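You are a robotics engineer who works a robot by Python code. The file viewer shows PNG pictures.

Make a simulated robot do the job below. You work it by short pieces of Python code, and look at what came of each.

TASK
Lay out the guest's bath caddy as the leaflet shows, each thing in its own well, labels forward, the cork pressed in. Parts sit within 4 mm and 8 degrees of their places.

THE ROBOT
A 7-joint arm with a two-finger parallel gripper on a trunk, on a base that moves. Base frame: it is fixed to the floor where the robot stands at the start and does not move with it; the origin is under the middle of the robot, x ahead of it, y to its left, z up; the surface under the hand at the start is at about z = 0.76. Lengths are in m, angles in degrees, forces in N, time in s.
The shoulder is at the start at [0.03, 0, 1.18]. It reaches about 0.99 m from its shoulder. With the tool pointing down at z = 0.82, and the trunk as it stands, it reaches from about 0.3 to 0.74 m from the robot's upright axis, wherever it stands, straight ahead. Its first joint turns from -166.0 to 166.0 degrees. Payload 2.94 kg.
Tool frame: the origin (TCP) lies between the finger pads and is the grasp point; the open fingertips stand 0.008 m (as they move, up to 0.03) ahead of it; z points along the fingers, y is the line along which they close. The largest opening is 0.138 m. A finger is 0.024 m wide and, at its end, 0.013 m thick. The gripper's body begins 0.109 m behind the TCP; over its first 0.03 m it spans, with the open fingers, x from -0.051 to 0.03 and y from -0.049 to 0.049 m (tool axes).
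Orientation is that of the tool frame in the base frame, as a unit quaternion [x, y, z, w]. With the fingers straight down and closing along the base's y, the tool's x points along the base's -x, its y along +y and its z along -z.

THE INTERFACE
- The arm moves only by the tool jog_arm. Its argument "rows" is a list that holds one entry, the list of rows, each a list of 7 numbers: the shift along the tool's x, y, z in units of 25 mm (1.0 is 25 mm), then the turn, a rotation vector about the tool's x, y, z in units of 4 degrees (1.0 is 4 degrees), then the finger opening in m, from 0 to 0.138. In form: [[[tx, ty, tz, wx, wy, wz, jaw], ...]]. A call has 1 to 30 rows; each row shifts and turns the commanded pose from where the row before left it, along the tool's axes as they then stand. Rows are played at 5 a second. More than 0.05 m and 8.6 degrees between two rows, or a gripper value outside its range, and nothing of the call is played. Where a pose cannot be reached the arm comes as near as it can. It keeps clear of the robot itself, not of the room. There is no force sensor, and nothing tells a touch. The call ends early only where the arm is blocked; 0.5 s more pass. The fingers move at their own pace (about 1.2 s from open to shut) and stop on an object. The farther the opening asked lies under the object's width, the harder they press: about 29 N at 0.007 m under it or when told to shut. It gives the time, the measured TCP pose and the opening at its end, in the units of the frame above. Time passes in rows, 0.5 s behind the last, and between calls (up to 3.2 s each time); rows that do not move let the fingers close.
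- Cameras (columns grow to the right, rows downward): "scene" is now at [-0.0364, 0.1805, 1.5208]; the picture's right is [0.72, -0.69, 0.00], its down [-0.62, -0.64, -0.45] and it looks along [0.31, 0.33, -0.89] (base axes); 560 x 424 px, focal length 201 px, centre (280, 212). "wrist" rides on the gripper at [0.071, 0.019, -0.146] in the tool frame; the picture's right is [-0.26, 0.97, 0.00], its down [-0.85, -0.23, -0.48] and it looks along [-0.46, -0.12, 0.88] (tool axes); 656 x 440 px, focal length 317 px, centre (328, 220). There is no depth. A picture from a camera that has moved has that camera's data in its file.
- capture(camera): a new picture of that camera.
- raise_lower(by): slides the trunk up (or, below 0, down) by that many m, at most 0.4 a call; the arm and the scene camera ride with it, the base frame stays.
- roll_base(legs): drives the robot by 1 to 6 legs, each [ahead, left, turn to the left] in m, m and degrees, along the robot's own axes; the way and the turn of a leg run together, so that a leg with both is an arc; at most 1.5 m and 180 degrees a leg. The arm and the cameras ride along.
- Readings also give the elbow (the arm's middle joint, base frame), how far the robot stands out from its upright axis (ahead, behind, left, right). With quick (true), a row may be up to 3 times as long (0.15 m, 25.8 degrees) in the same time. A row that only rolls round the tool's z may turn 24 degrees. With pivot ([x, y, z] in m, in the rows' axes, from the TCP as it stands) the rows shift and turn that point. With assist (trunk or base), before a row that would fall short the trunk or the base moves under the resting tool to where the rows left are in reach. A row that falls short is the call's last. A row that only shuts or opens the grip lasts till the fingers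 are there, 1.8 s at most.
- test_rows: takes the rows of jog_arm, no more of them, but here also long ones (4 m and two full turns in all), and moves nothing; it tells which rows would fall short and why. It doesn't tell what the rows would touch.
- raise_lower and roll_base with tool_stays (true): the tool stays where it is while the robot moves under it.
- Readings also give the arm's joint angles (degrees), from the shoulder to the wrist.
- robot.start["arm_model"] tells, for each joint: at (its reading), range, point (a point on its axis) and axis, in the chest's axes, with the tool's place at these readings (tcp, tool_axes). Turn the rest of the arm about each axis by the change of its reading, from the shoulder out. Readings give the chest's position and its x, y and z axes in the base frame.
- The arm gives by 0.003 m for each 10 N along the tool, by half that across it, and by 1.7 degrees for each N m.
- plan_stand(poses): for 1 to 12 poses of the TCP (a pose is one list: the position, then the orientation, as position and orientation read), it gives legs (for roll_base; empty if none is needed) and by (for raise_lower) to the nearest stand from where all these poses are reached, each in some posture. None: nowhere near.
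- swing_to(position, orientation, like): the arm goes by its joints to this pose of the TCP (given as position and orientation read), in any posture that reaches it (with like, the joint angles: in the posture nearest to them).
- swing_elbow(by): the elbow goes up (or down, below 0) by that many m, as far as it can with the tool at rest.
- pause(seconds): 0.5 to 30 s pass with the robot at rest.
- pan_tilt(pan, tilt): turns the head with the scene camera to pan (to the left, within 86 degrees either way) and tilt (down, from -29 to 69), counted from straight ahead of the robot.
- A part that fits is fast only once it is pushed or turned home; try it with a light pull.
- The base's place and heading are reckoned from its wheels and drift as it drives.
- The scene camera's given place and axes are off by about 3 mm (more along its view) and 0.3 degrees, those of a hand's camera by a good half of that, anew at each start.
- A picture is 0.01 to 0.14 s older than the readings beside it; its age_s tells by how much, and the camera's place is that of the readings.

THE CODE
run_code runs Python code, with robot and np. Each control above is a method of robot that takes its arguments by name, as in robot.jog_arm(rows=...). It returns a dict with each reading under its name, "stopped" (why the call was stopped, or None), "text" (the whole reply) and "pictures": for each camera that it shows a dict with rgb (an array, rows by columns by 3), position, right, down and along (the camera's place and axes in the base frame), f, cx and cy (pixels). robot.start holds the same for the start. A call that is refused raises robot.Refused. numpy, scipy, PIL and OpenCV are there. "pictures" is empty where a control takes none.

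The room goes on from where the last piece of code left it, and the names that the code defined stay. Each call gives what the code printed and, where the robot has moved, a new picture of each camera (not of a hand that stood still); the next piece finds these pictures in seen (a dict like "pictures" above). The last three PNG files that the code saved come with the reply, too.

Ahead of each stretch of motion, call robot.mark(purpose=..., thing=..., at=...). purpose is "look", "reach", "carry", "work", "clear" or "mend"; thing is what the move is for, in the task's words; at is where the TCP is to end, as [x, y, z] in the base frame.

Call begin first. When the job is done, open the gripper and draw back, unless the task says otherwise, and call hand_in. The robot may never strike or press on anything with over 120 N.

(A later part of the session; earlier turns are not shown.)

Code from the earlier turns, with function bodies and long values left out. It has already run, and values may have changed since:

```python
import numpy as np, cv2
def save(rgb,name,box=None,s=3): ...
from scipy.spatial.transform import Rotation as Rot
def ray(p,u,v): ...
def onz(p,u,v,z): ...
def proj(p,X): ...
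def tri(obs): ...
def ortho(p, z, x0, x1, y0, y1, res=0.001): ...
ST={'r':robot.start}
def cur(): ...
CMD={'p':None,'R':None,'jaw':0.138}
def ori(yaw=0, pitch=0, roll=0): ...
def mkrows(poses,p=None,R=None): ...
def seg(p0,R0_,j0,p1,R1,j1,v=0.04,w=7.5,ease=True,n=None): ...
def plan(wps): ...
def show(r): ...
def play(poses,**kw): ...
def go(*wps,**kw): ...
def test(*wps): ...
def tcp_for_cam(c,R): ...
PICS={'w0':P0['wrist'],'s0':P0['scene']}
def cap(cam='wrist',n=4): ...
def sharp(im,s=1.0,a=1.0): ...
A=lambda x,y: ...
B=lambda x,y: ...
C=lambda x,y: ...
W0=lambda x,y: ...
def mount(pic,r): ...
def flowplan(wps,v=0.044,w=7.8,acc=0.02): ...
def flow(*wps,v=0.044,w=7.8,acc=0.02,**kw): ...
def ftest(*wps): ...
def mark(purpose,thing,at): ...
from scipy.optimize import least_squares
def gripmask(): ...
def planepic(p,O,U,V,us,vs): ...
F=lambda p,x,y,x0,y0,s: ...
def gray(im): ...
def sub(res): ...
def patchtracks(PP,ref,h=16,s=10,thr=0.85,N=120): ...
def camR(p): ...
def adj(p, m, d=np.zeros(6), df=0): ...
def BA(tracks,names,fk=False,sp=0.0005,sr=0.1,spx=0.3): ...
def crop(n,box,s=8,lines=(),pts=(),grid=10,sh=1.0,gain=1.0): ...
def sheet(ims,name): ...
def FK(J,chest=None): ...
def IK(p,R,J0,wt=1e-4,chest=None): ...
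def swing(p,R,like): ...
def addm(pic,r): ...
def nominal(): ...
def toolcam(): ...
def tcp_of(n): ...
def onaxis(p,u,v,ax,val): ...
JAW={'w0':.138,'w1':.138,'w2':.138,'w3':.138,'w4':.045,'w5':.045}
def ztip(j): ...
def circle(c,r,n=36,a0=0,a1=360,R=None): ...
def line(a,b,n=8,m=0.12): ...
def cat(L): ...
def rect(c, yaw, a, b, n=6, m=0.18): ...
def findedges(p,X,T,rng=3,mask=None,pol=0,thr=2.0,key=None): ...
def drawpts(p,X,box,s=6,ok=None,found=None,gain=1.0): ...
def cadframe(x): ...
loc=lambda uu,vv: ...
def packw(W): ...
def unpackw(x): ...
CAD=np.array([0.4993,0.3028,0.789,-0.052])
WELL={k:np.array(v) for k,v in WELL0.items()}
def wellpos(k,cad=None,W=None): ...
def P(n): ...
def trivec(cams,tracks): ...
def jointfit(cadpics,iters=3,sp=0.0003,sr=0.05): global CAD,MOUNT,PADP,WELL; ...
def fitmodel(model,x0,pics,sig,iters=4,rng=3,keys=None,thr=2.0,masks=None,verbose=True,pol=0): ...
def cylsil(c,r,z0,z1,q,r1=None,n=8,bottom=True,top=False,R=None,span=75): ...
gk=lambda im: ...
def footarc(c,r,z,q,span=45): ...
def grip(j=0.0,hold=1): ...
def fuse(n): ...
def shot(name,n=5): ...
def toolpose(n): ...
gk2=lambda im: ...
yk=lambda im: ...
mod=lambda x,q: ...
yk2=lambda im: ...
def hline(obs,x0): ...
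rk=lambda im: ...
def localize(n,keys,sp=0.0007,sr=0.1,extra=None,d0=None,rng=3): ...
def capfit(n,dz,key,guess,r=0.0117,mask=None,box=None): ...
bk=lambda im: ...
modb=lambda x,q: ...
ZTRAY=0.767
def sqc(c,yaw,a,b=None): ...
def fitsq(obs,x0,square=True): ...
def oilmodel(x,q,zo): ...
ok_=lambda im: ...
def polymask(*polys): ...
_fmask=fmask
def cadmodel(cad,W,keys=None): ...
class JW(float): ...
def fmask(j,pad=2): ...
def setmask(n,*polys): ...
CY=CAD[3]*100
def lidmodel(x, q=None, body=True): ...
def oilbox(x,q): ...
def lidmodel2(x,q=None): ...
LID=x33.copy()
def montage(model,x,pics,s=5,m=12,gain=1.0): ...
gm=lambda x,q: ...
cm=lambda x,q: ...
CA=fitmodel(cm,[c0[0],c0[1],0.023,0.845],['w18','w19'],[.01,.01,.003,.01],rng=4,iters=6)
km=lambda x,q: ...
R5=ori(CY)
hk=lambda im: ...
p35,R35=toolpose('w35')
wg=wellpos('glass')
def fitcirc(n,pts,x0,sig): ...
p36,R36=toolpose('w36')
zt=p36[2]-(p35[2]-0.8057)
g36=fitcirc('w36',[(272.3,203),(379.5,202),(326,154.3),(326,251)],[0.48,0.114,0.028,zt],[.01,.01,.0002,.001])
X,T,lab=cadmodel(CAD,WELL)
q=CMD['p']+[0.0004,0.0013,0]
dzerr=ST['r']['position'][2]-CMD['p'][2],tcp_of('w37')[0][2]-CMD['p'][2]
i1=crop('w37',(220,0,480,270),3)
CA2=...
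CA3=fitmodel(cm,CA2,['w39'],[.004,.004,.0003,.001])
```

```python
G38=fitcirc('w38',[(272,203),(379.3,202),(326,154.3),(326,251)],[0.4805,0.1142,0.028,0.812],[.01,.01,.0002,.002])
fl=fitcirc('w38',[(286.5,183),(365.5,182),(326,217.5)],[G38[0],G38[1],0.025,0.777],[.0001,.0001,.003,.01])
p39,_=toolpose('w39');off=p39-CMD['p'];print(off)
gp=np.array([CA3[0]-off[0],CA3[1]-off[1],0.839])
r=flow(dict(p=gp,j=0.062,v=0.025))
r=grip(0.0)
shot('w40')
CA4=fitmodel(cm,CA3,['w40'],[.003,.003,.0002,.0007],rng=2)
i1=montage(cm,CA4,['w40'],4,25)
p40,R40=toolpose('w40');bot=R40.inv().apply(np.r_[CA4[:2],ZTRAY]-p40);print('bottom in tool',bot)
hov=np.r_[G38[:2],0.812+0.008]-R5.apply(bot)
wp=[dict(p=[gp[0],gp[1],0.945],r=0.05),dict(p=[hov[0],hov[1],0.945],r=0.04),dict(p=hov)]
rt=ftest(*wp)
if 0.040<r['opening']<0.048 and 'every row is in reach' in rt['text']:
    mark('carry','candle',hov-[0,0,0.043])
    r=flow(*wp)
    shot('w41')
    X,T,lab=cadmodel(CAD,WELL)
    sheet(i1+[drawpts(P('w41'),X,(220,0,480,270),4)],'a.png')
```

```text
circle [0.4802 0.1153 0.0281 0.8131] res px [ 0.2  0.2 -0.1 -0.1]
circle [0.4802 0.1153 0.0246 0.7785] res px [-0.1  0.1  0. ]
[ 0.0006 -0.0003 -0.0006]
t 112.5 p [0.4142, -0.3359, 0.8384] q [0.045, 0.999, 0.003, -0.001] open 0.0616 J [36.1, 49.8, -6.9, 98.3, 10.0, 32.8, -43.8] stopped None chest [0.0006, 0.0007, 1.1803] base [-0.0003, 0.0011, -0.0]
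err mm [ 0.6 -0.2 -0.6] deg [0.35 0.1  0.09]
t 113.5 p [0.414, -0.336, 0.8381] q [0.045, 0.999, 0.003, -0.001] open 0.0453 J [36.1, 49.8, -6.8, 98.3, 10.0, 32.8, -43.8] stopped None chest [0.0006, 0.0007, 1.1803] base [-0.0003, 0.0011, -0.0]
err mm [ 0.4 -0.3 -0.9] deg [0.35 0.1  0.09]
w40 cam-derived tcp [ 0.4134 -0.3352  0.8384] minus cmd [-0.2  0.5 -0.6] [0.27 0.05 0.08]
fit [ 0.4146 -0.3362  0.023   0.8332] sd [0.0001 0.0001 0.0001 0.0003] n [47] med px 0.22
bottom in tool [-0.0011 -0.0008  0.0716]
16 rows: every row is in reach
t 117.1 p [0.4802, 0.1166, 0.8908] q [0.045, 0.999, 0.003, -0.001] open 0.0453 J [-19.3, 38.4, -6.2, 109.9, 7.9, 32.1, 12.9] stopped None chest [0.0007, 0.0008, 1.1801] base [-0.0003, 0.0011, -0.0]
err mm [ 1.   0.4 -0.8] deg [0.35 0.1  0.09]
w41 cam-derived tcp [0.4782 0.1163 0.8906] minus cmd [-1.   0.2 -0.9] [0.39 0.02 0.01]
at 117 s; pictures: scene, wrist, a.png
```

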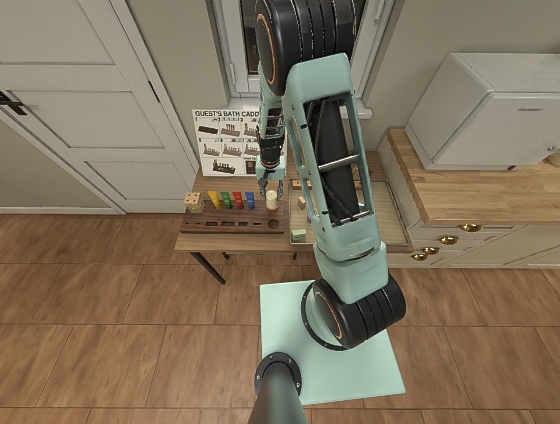

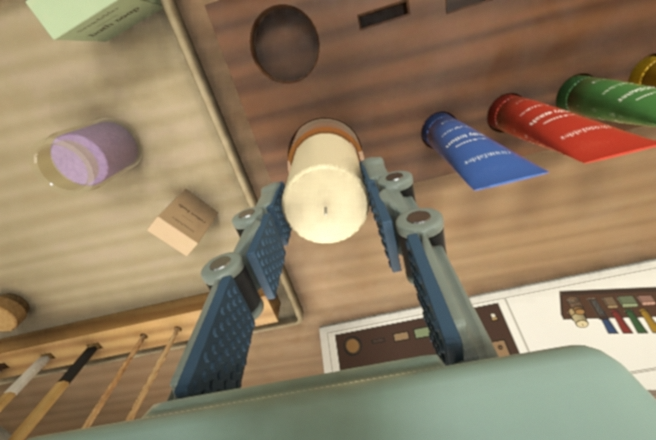

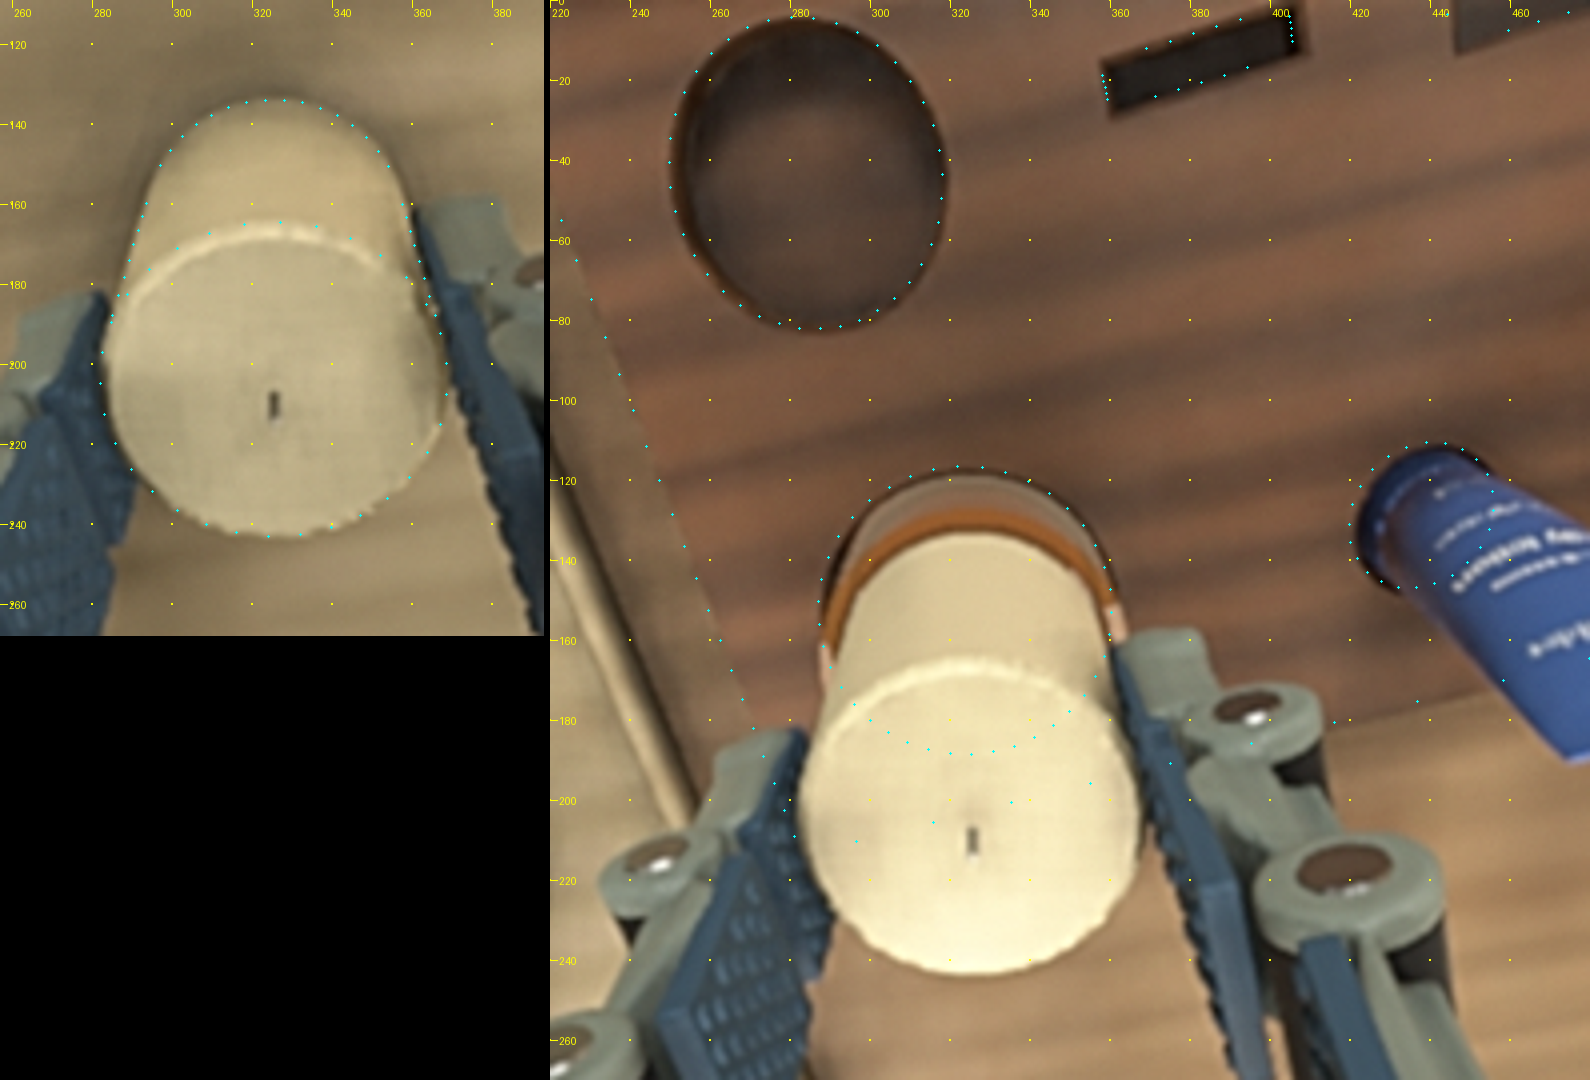

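```python
setmask('w41',[(287,170),(292,140),(310,123),(326,120),(345,125),(358,140),(372,190),(370,235),(326,250),(280,230)],[(428,125),(445,116),(656,130),(656,200),(470,200),(428,140)],[(495,100),(656,40),(656,170),(500,130)])
localize('w41',['jar','glass','comb','blue','outline'])
p41,R41=toolpose('w41');cb=p41+R41.apply(bot);d=G38[:2]-cb[:2];print('glass-candle',np.round(d*1e3,1),'bottom z',cb[2])
q=CMD['p']+[d[0],d[1],0]
r=flow(dict(p=q-[0,0,0.004],v=0.012,r=0.002),dict(p=q-[0,0,cb[2]-0.7778],v=0.014))
shot('w42')
sheet([crop('w5',(215,70,385,175),6),crop('w6',(365,0,600,70),4)],'a.png')
sheet([crop('w4',(320,90,470,200),6),crop('w3',(385,95,530,240),6)],'b.png')
```

```text
w41 delta [-0.65 -0.29 -2.04] [-0.05  0.04 -0.04] n 112 med px 0.49
glass-candle [ 0.9 -0.1] bottom z 0.8174280475589539
t 118.3 p [0.4811, 0.1156, 0.8504] q [0.045, 0.999, 0.002, -0.001] open 0.0453 J [-18.5, 43.7, -5.3, 109.0, 8.5, 27.7, 12.3] stopped None chest [0.0005, 0.0008, 1.1801] base [-0.0003, 0.0011, -0.0]
err mm [ 1.1 -0.5 -1.5] deg [0.23 0.1  0.09]
w42 cam-derived tcp [0.4797 0.1152 0.8514] minus cmd [-0.3 -0.9 -0.5] [0.23 0.01 0.16]
at 118 s; pictures: scene, wrist, a.png, b.png
```

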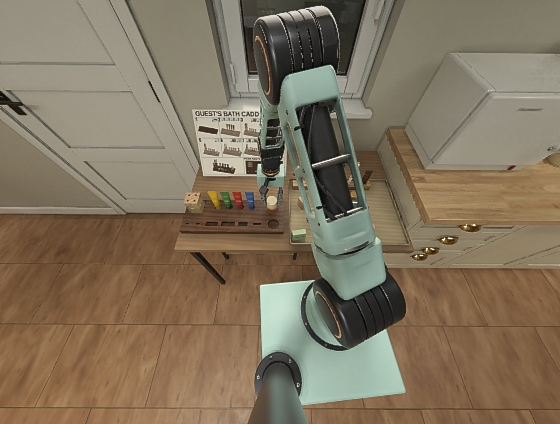

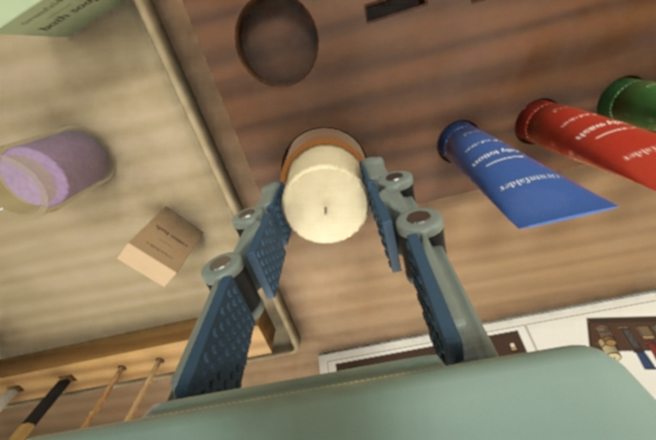

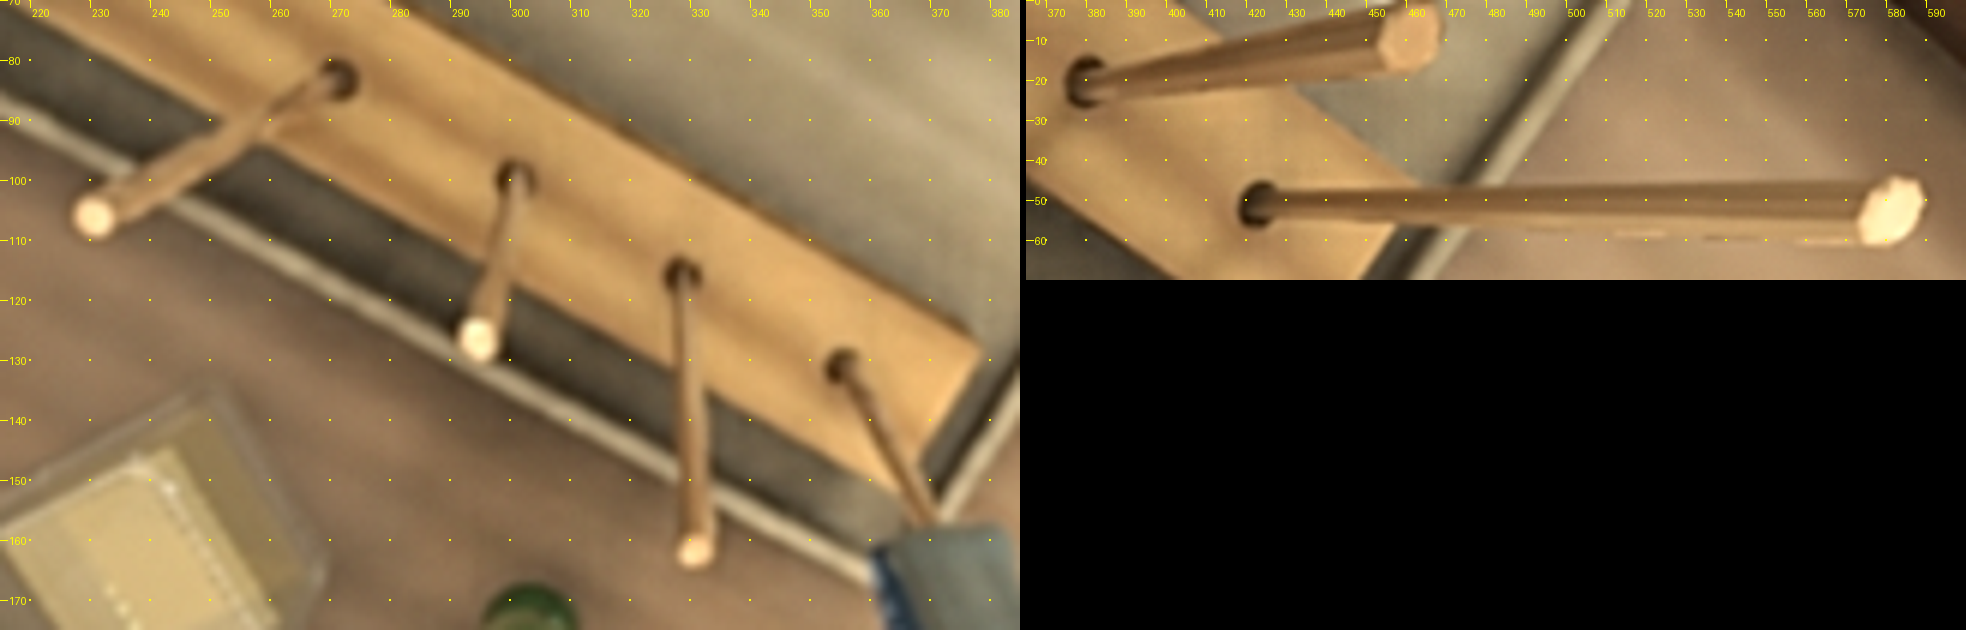

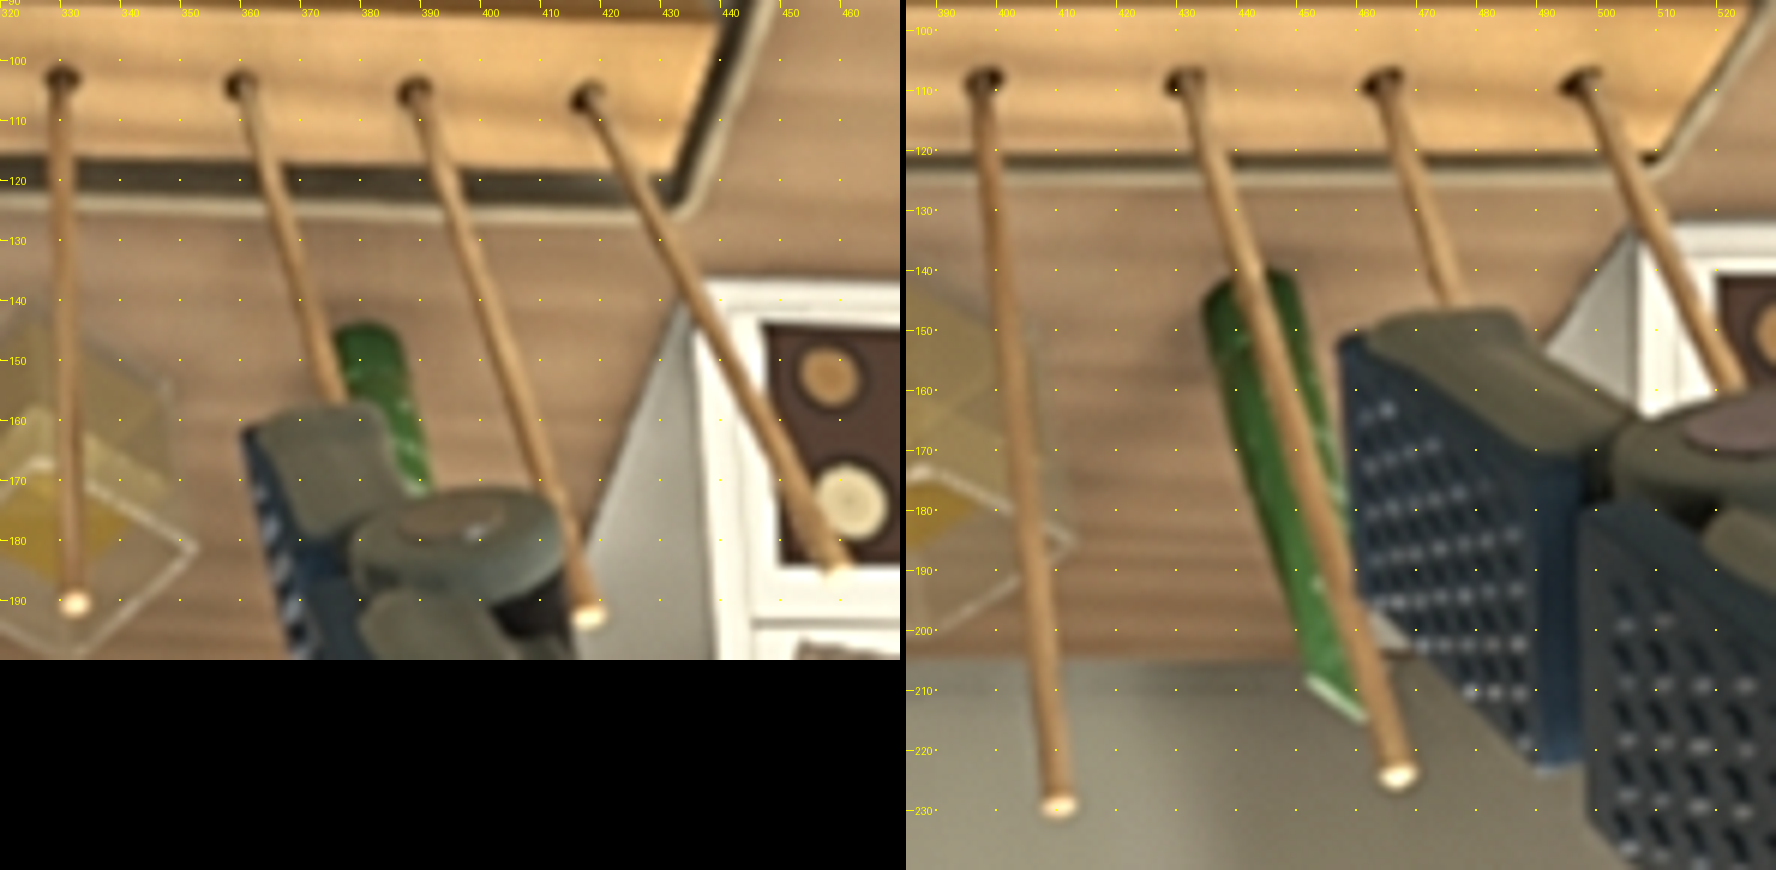

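```python
TOPS={1:[('w6',581,52.8),('w4',459.5,185),('w0',179.5,386.3)],2:[('w6',460.5,9.5),('w5',331,162),('w4',418.2,192.7),('w0',156.5,393)],3:[('w5',295,126.5),('w3',467,224.2)],4:[('w5',230.8,106),('w4',332.5,190.7),('w3',410.5,229.3)]}
HOLES={1:[('w6',423.5,51),('w5',355.3,131),('w4',418,106.3),('w3',497.5,109)],2:[('w6',380.3,20.5),('w5',328.6,115.7),('w4',389.3,105.3),('w3',464.7,108.7)],3:[('w5',301,99.8),('w4',360,104.3),('w3',431.5,108.7)],4:[('w5',271.4,83.3),('w4',330.3,103.2),('w3',398,108.5)]}
RT={};RH={}
for k in TOPS:
    t=tri([(P(n),u,v) for n,u,v in TOPS[k]]);h=tri([(P(n),u,v) for n,u,v in HOLES[k]]);RT[k]=t[0];RH[k]=h[0]
    d=t[0]-h[0];print(k,t[0],np.abs(t[1]).max(),h[0],np.abs(h[1]).max(),'lean deg',np.round(np.degrees(d[:2]/d[2]),1))
ims=[]
for n,box in (('w41',(60,315,200,440)),('w42',(40,340,190,440)),('w34',(380,270,656,400))):
    ims.append(crop(n,box,3.2,lines=[[RT[k],RH[k]] for k in RT],grid=20))
sheet(ims,'a.png')
d=np.linalg.norm((RT[1]-P('w6')['position'])@P('w6')['along']);print('reed dia mm',13.5*d/317.3*1e3, 'hole dia',11.5*np.linalg.norm((RH[1]-P('w6')['position'])@P('w6')['along'])/317.3*1e3)
```

```text
1 [ 0.6023 -0.0094  0.9555] 3.7 [ 0.606  -0.0158  0.7952] 1.5 lean deg [-1.3  2.3]
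2 [ 0.6095 -0.0515  0.9551] 2.6 [ 0.6024 -0.0556  0.7949] 1.7 lean deg [2.6 1.5]
3 [ 0.5938 -0.0898  0.9567] 1.0 [ 0.5979 -0.0956  0.7959] 1.4 lean deg [-1.5  2.1]
4 [ 0.5993 -0.1415  0.9564] 1.0 [ 0.5948 -0.1356  0.795 ] 1.4 lean deg [ 1.6 -2.1]
reed dia mm 4.3687504562415915 hole dia 8.847668779138473
at 118 s; pictures: a.png
```

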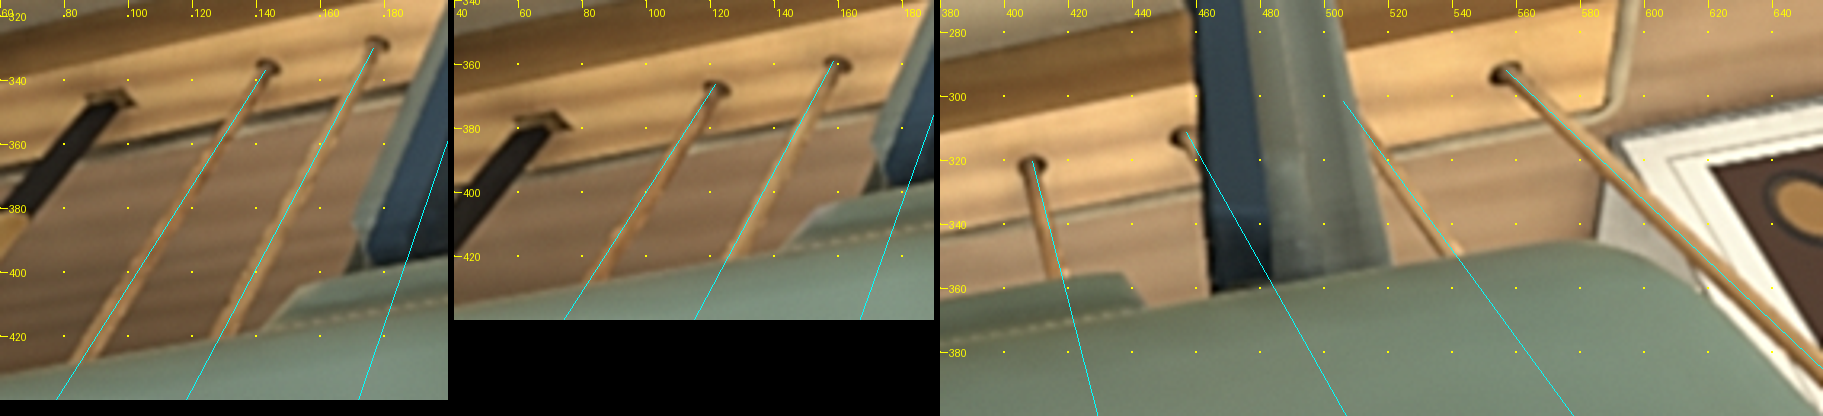

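```python
def along(axis_down,yaw):
    R=ori(yaw);z=R.apply([0,0,1]);a=np.asarray(axis_down)/np.linalg.norm(axis_down);c=np.cross(z,a)
    return Rot.from_rotvec(c/np.linalg.norm(c)*np.arcsin(np.linalg.norm(c)))*R if np.linalg.norm(c)>1e-9 else R
RTOPZ=0.0095   # reed top in the tool's z when gripped
def reedpose(top,hole):
    R=along(hole-top,CY);return top-R.apply([0,0,RTOPZ]),R
gp,Rr=reedpose(RT[1],RH[1]);pre=gp-Rr.apply([0,0,0.03])
up=CMD['p']+[0,0,0.06]
wp=[dict(p=up,r=0.02),dict(p=[0.52,0.07,1.02],r=0.05,j=0.026),dict(p=pre+[0,0,0.03],R=Rr,r=0.02),dict(p=pre)]
rt=ftest(*wp)
if 'every row is in reach' in rt['text']:
    mark('clear','candle',up)
    r=grip(0.062)
    shot('w43')
    ps=flowplan(wp)
    mark('reach','reed',gp)
    r=play(ps)
    shot('w44')
    sheet([crop('w43',(260,110,400,260),4),crop('w44',(200,60,400,240),5,lines=[[RT[k],RH[k]] for k in RT])],'a.png')
```

```text
10 rows: every row is in reach
t 118.8 p [0.4812, 0.1155, 0.8504] q [0.045, 0.999, 0.002, -0.001] open 0.0623 J [-18.5, 43.7, -5.3, 109.0, 8.5, 27.7, 12.3] stopped None chest [0.0006, 0.0007, 1.1801] base [-0.0003, 0.0011, -0.0]
err mm [ 1.2 -0.6 -1.5] deg [0.23 0.1  0.09]
w43 cam-derived tcp [0.4798 0.1151 0.8514] minus cmd [-0.3 -0.9 -0.5] [ 0.24 -0.    0.16]
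t 121.2 p [0.601, -0.0071, 0.9947] q [0.045, 0.999, -0.02, 0.01] open 0.0261 J [-6.6, 40.3, -9.6, 84.3, 4.9, 54.8, 1.7] stopped None chest [0.0006, 0.0008, 1.1801] base [-0.0003, 0.0011, -0.0]
err mm [-0.4  0.8 -0.3] deg [-0.07  0.27  0.08]
w44 cam-derived tcp [ 0.6021 -0.0079  0.9956] minus cmd [0.7 0.  0.6] [0.04 0.17 0.13]
at 121 s; pictures: scene, wrist, a.png
```

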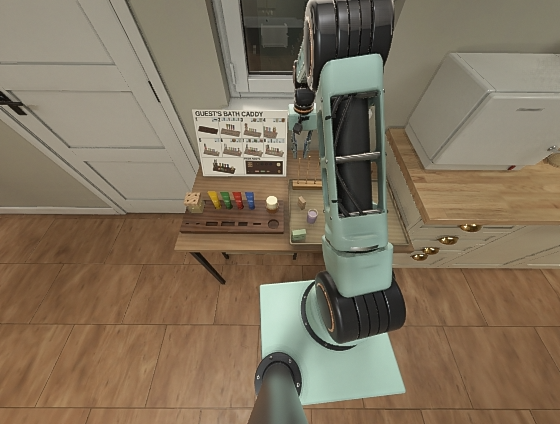

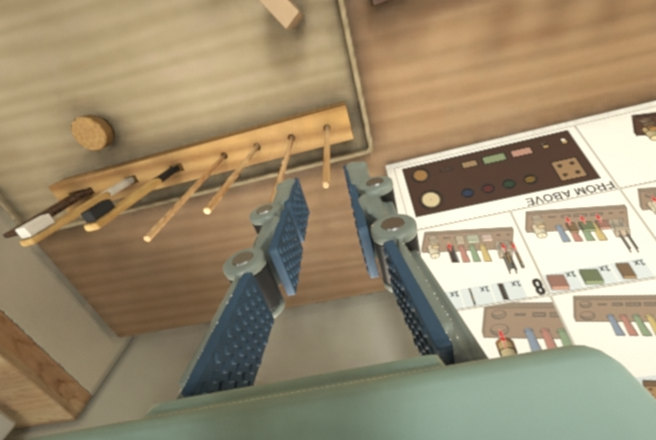

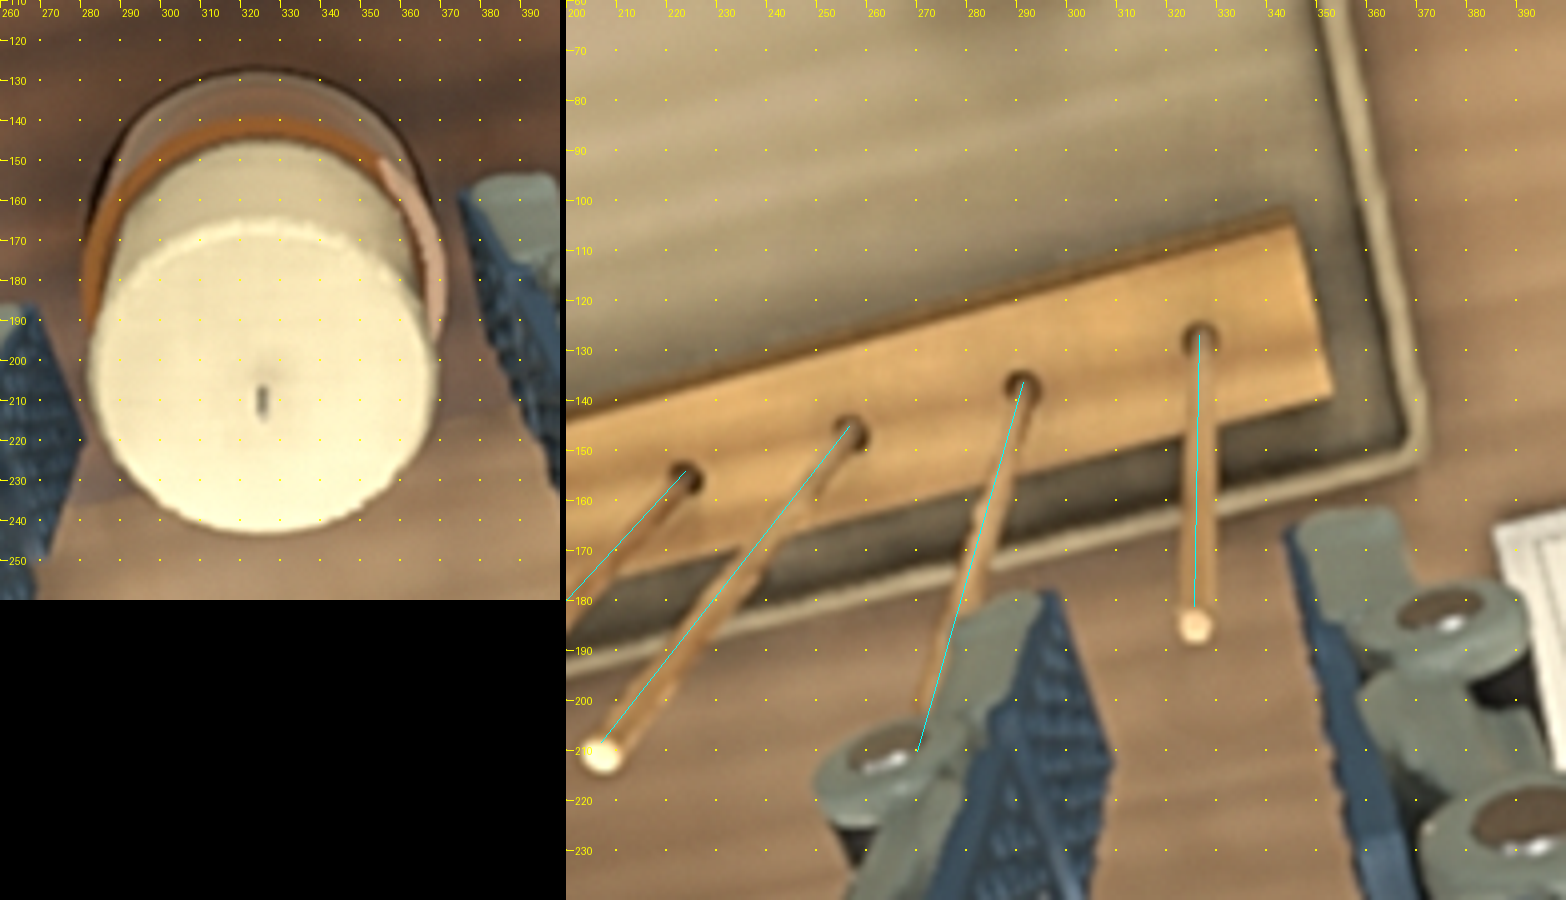

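```python
TOPS[1].append(('w44',325.8,185.2));TOPS[3].append(('w44',207,211));TOPS[4].append(('w44',147.5,238))
HOLES[1].append(('w44',326.8,128));HOLES[2].append(('w44',291.3,137.7));HOLES[3].append(('w44',256.8,146.8));HOLES[4].append(('w44',223.8,155.8))
for k in TOPS:
    t=tri([(P(n),u,v) for n,u,v in TOPS[k]]);h=tri([(P(n),u,v) for n,u,v in HOLES[k]]);RT[k]=t[0];RH[k]=h[0]
    d=t[0]-h[0];print(k,t[0],t[1],h[0],h[1][-1],'lean deg',np.round(np.degrees(d[:2]/d[2]),1))
ZR=np.mean([RT[k][2] for k in RT]);print(ZR)
top=onz(P('w44'),325.8,185.2,ZR);hole=onz(P('w44'),326.8,128,0.795);print(top,hole)
p44,R44=toolpose('w44');off=p44-CMD['p']
gp,Rr=reedpose(top,hole);gp=gp-off
r=flow(dict(p=gp,R=Rr,j=0.018,v=0.02))
r=grip(0.0)
shot('w45')
crop('w45',(270,100,390,260),6).save('a.png')
```

```text
1 [ 0.603  -0.0098  0.9558] [array([-3.9, -2. ]), array([0.3, 1.2]), array([0.4, 0.6]), array([-0.1, -2.7])] [ 0.6062 -0.0158  0.7952] [-0.1 -0.6] lean deg [-1.1  2.2]
2 [ 0.6095 -0.0515  0.9551] [array([-2.6, -1.1]), array([ 0.7, -0.4]), array([ 0.1, -0.4]), array([0.2, 0.7])] [ 0.6026 -0.0557  0.7951] [ 0.1 -0.9] lean deg [2.5 1.5]
3 [ 0.5943 -0.0899  0.957 ] [array([0.6, 0.5]), array([-1.2,  0.9]), array([ 0.2, -1.6])] [ 0.5985 -0.0957  0.7957] [ 0.  -1.1] lean deg [-1.5  2.1]
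4 [ 0.5995 -0.1415  0.9566] [array([0.5, 0.1]), array([0.4, 0.2]), array([-1.1,  0.5]), array([ 0.2, -1. ])] [ 0.5952 -0.1358  0.795 ] [ 0.1 -1.2] lean deg [ 1.5 -2. ]
0.9561073327539454
[ 0.6046 -0.0103  0.9561] [ 0.6069 -0.016   0.795 ]
t 122.2 p [0.6056, -0.0093, 0.9637] q [0.044, 0.999, -0.019, 0.005] open 0.0176 J [-6.1, 43.6, -9.2, 83.6, 5.2, 52.8, 1.3] stopped None chest [0.0008, 0.0007, 1.1801] base [-0.0003, 0.0011, -0.0]
err mm [ 1.2  0.9 -1.8] deg [-0.17  0.33  0.19]
t 123.0 p [0.6053, -0.0092, 0.9638] q [0.043, 0.999, -0.019, 0.01] open 0.0048 J [-6.1, 43.2, -9.2, 84.3, 5.2, 52.0, 1.3] stopped None chest [0.0006, 0.0007, 1.1801] base [-0.0003, 0.0011, -0.0]
err mm [ 0.9  1.  -1.7] deg [-0.2  -0.24  0.32]
w45 cam-derived tcp [ 0.6026 -0.0109  0.9654] minus cmd [-1.8 -0.7 -0.1] [-0.19 -0.14  0.26]
at 123 s; pictures: scene, wrist, a.png
```

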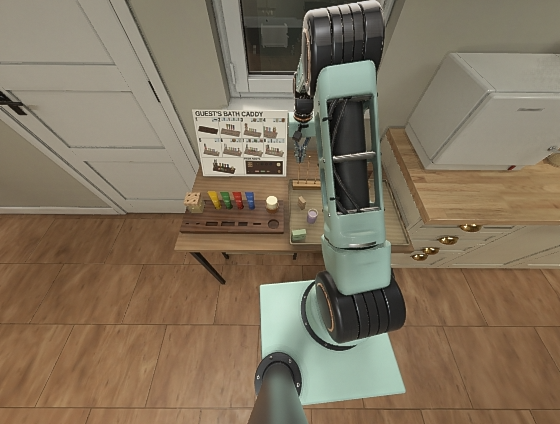

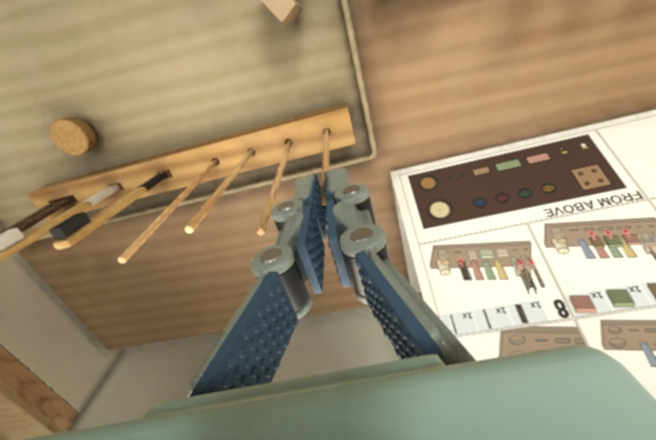

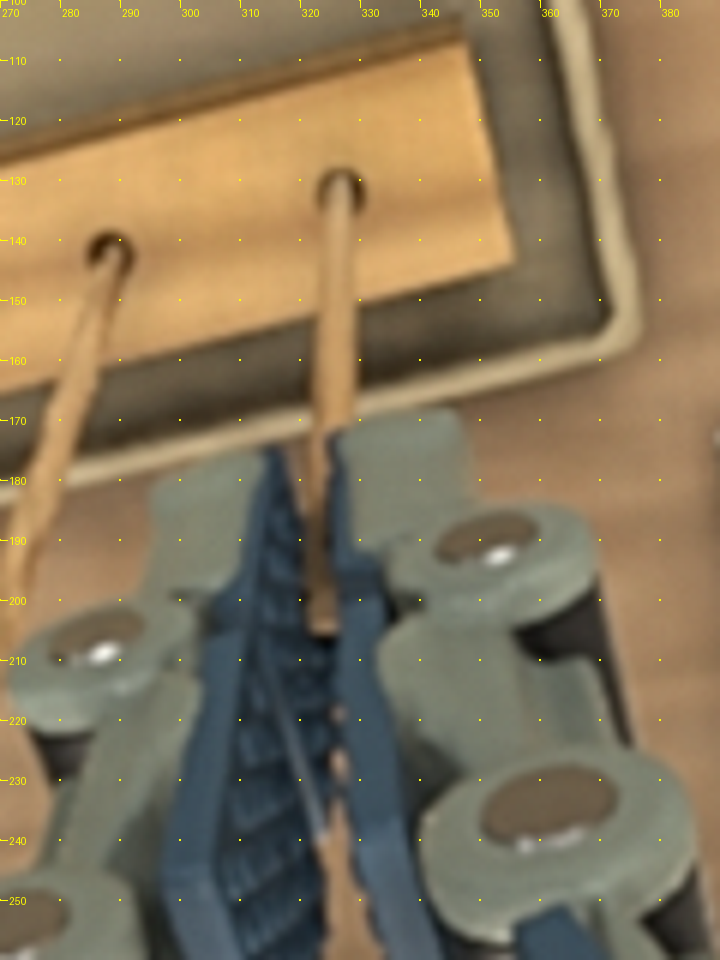

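```python
_,Uc,Vc=cadframe(CAD)
def lidhole(su,sv): 
    y=np.radians(LID[3]);u=np.array([np.sin(y),-np.cos(y),0]);v=np.array([np.cos(y),np.sin(y),0]);return LID[:3]+0.014*(su*u+sv*v)
p45,R45=toolpose('w45')
h45=onz(P('w45'),326.8,132,0.795);print('hole in tool',R45.inv().apply(h45-p45),'top in tool',onaxis(toolcam(),323.8,202.5,2,RTOPZ))
RLEN=0.186
def carry_reed(hole,name):
    g=CMD['p'].copy();Rg_=CMD['R']
    hov=hole+[0,0,0.010+RLEN+RTOPZ]
    wp=[dict(p=g-Rg_.apply([0,0,0.04]),v=0.025,r=0.008),dict(p=[g[0]-0.005,g[1]+0.04,1.11],R=R5,r=0.06),dict(p=[hov[0]-0.006,hov[1]-0.08,1.11],r=0.04),dict(p=[hov[0],hov[1],1.105],r=0.02,v=0.03),dict(p=hov,v=0.02)]
    rt=ftest(*wp)
    if 'every row is in reach' in rt['text']:
        mark('carry','reed',hov-[0,0,0.09])
        flow(*wp);shot(name)
carry_reed(lidhole(-1,1),'w46')
drawpts(P('w46'),lidmodel(LID,P('w46'))[0],(260,70,390,200),8).save('a.png')
```

```text
hole in tool [0.0009 0.0004 0.1701] top in tool [-0.0004 -0.0013  0.0095]
18 rows: every row is in reach
t 127.1 p [0.5218, 0.455, 1.0661] q [0.045, 0.999, 0.001, -0.001] open 0.0048 J [-44.2, 56.3, -4.2, 41.4, 3.7, 82.2, 46.5] stopped None chest [-0.0003, -0.0001, 1.18] base [-0.0003, 0.0011, -0.0]
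err mm [-1.8 -0.5 -0.9] deg [0.12 0.11 0.09]
w46 cam-derived tcp [0.5226 0.4559 1.0657] minus cmd [-0.9  0.4 -1.4] [0.24 0.02 0.05]
at 127 s; pictures: scene, wrist, a.png
```

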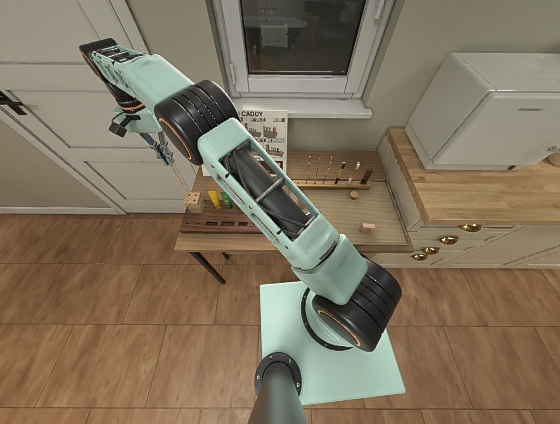

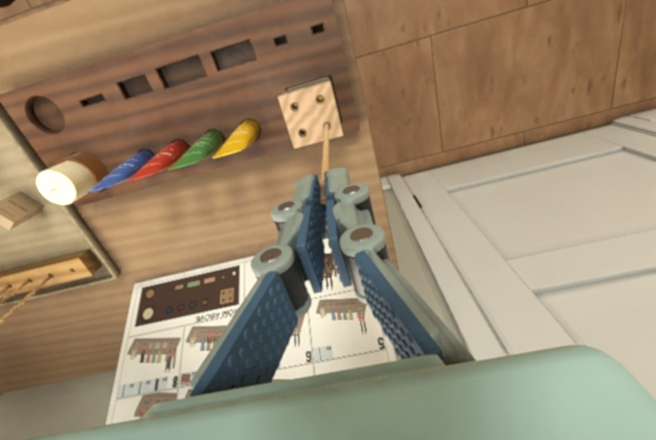

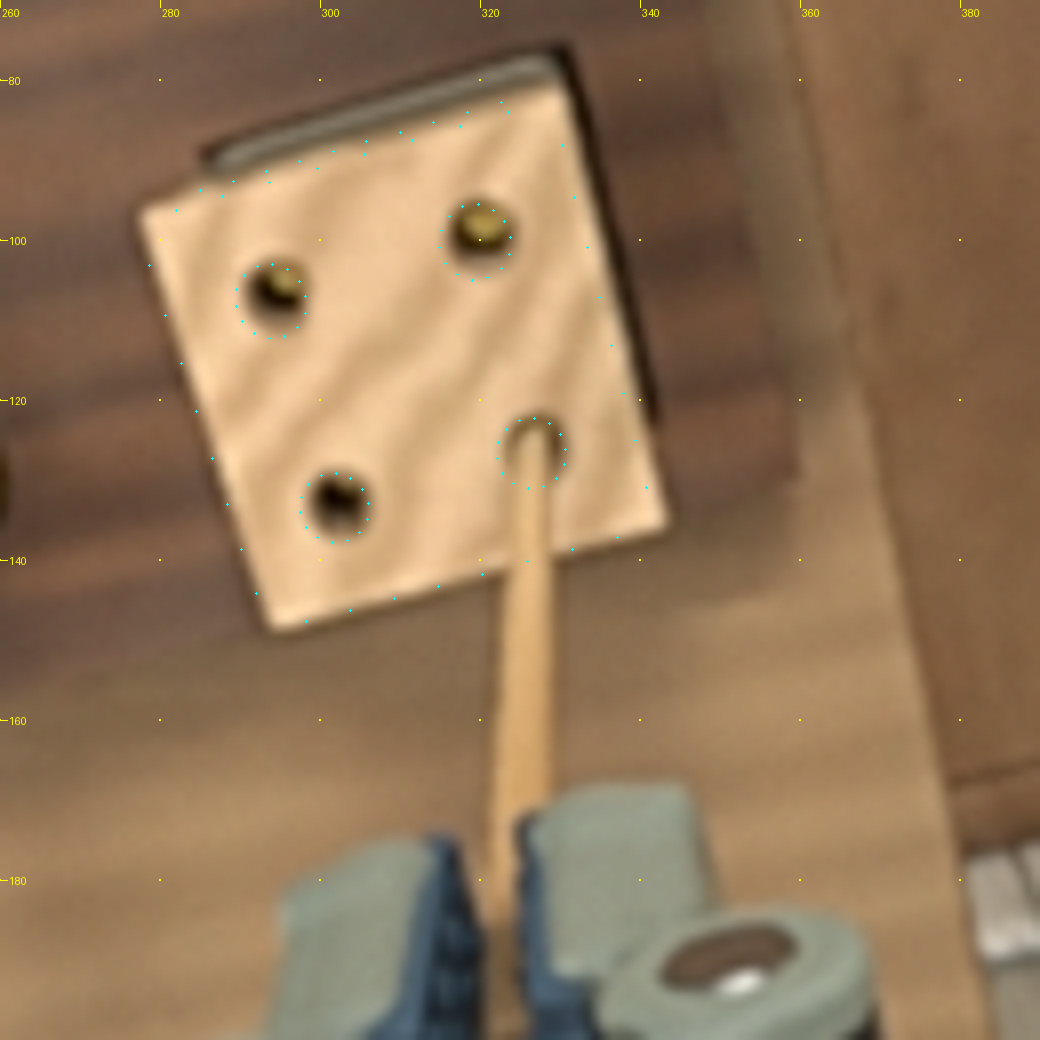

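```python
def lidfit(n,mask=None):
    mk=_fmask(JAW[n],1) if mask is None else mask|_fmask(JAW[n],1)
    return fitmodel(lambda x,q:lidmodel([x[0],x[1],LID[2],x[2],0.0046,0.018],q,False),[LID[0],LID[1],LID[3]],[n],[.003,.003,1],masks={n:mk},rng=2)
l46=lidfit('w46',polymask([(323,122),(331,122),(331,180),(320,180)]))
def lidhole2(l,su,sv):
    y=np.radians(l[2]);u=np.array([np.sin(y),-np.cos(y),0]);v=np.array([np.cos(y),np.sin(y),0]);return np.r_[l[:2],LID[2]]+0.014*(su*u+sv*v)
h=lidhole2(l46,-1,1);p46,R46=toolpose('w46')
for Lr in (0.18,0.186,0.19):
    t=onaxis(toolcam(),326.8,125.6,2,RTOPZ+Lr);w=p46+R46.apply(t);print(Lr,'tip in tool',t,'hole-tip mm',np.round((h-w)*1e3,1))
PICS['s4']=cap('scene',6)
sheet([crop('w46',(312,112,342,150),20,grid=5,sh=1.5),crop('s4',(160,160,210,215),14,grid=5,sh=0.3)],'a.png')
print(proj(PICS['s4'],h),proj(PICS['s4'],h+[0,0,0.01]))
```

```text
fit [ 0.5078  0.4441 -5.3019] sd [0.0001 0.0001 0.3345] n [75] med px 0.57
0.18 tip in tool [0.003  0.001  0.1895] hole-tip mm [  3.3  -0.7 -15.3]
0.186 tip in tool [0.0018 0.0007 0.1955] hole-tip mm [ 2.2 -0.3 -9.3]
0.19 tip in tool [0.001  0.0004 0.1995] hole-tip mm [ 1.4  0.  -5.3]
[189.4207 194.202 ] [188.4872 192.7181]
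at 127 s; pictures: a.png
```

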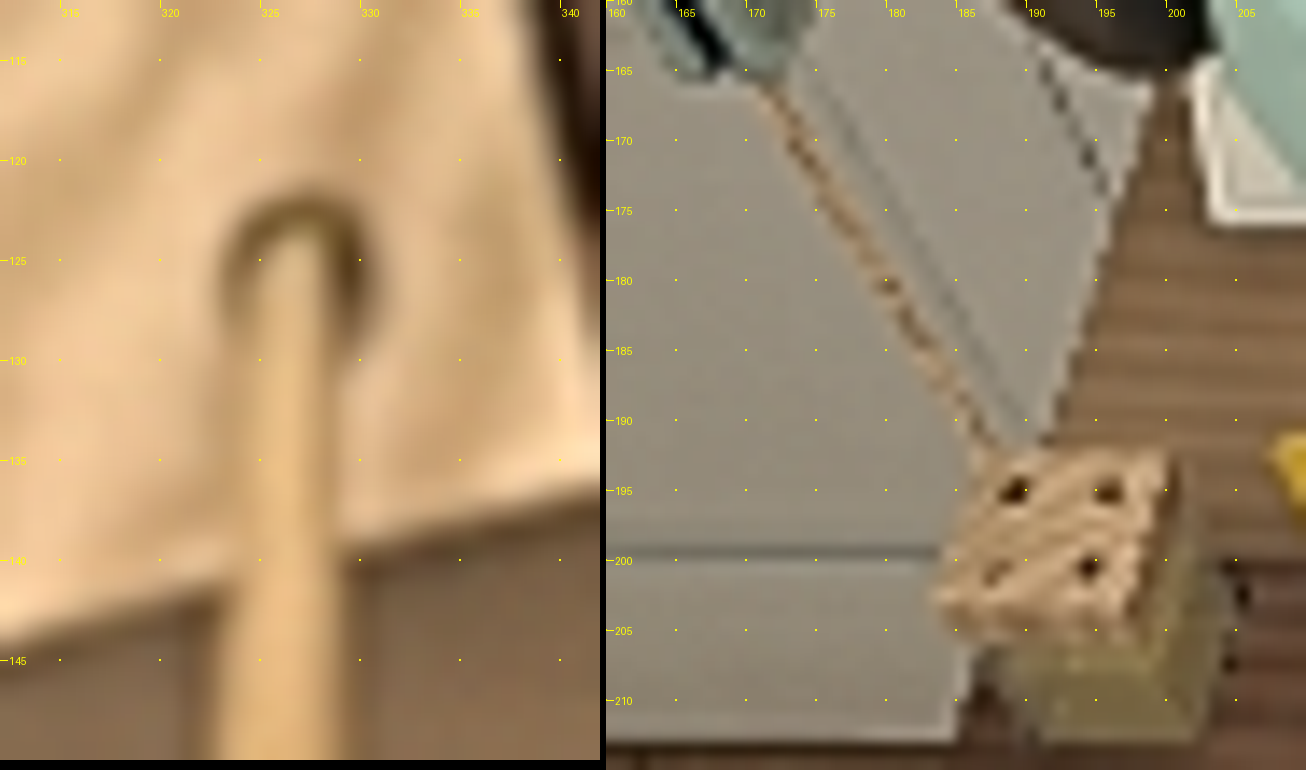

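```python
RLEN=0.188
t=onaxis(toolcam(),326.8,125.6,2,RTOPZ+RLEN);w=p46+R46.apply(t);d=h-w;print(d)
q=CMD['p']+d+[0,0,0.002]
r=flow(dict(p=q,v=0.006,r=0.001),dict(p=q-[0,0,0.012],v=0.006))
shot('w47')
crop('w47',(270,70,390,190),7).save('a.png')
```

```text
[ 0.0018 -0.0001 -0.0073]
t 128.2 p [0.5239, 0.4533, 1.0499] q [0.045, 0.999, 0.002, 0.0] open 0.0048 J [-44.0, 57.2, -4.2, 42.5, 3.7, 80.4, 46.3] stopped None chest [-0.0003, -0.0001, 1.18] base [-0.0003, 0.0011, -0.0]
err mm [-1.5 -2.1  0.2] deg [ 0.23 -0.01  0.09]
w47 cam-derived tcp [0.5238 0.4555 1.0497] minus cmd [-1.6  0.1 -0. ] [0.19 0.08 0.06]
at 128 s; pictures: scene, wrist, a.png
```

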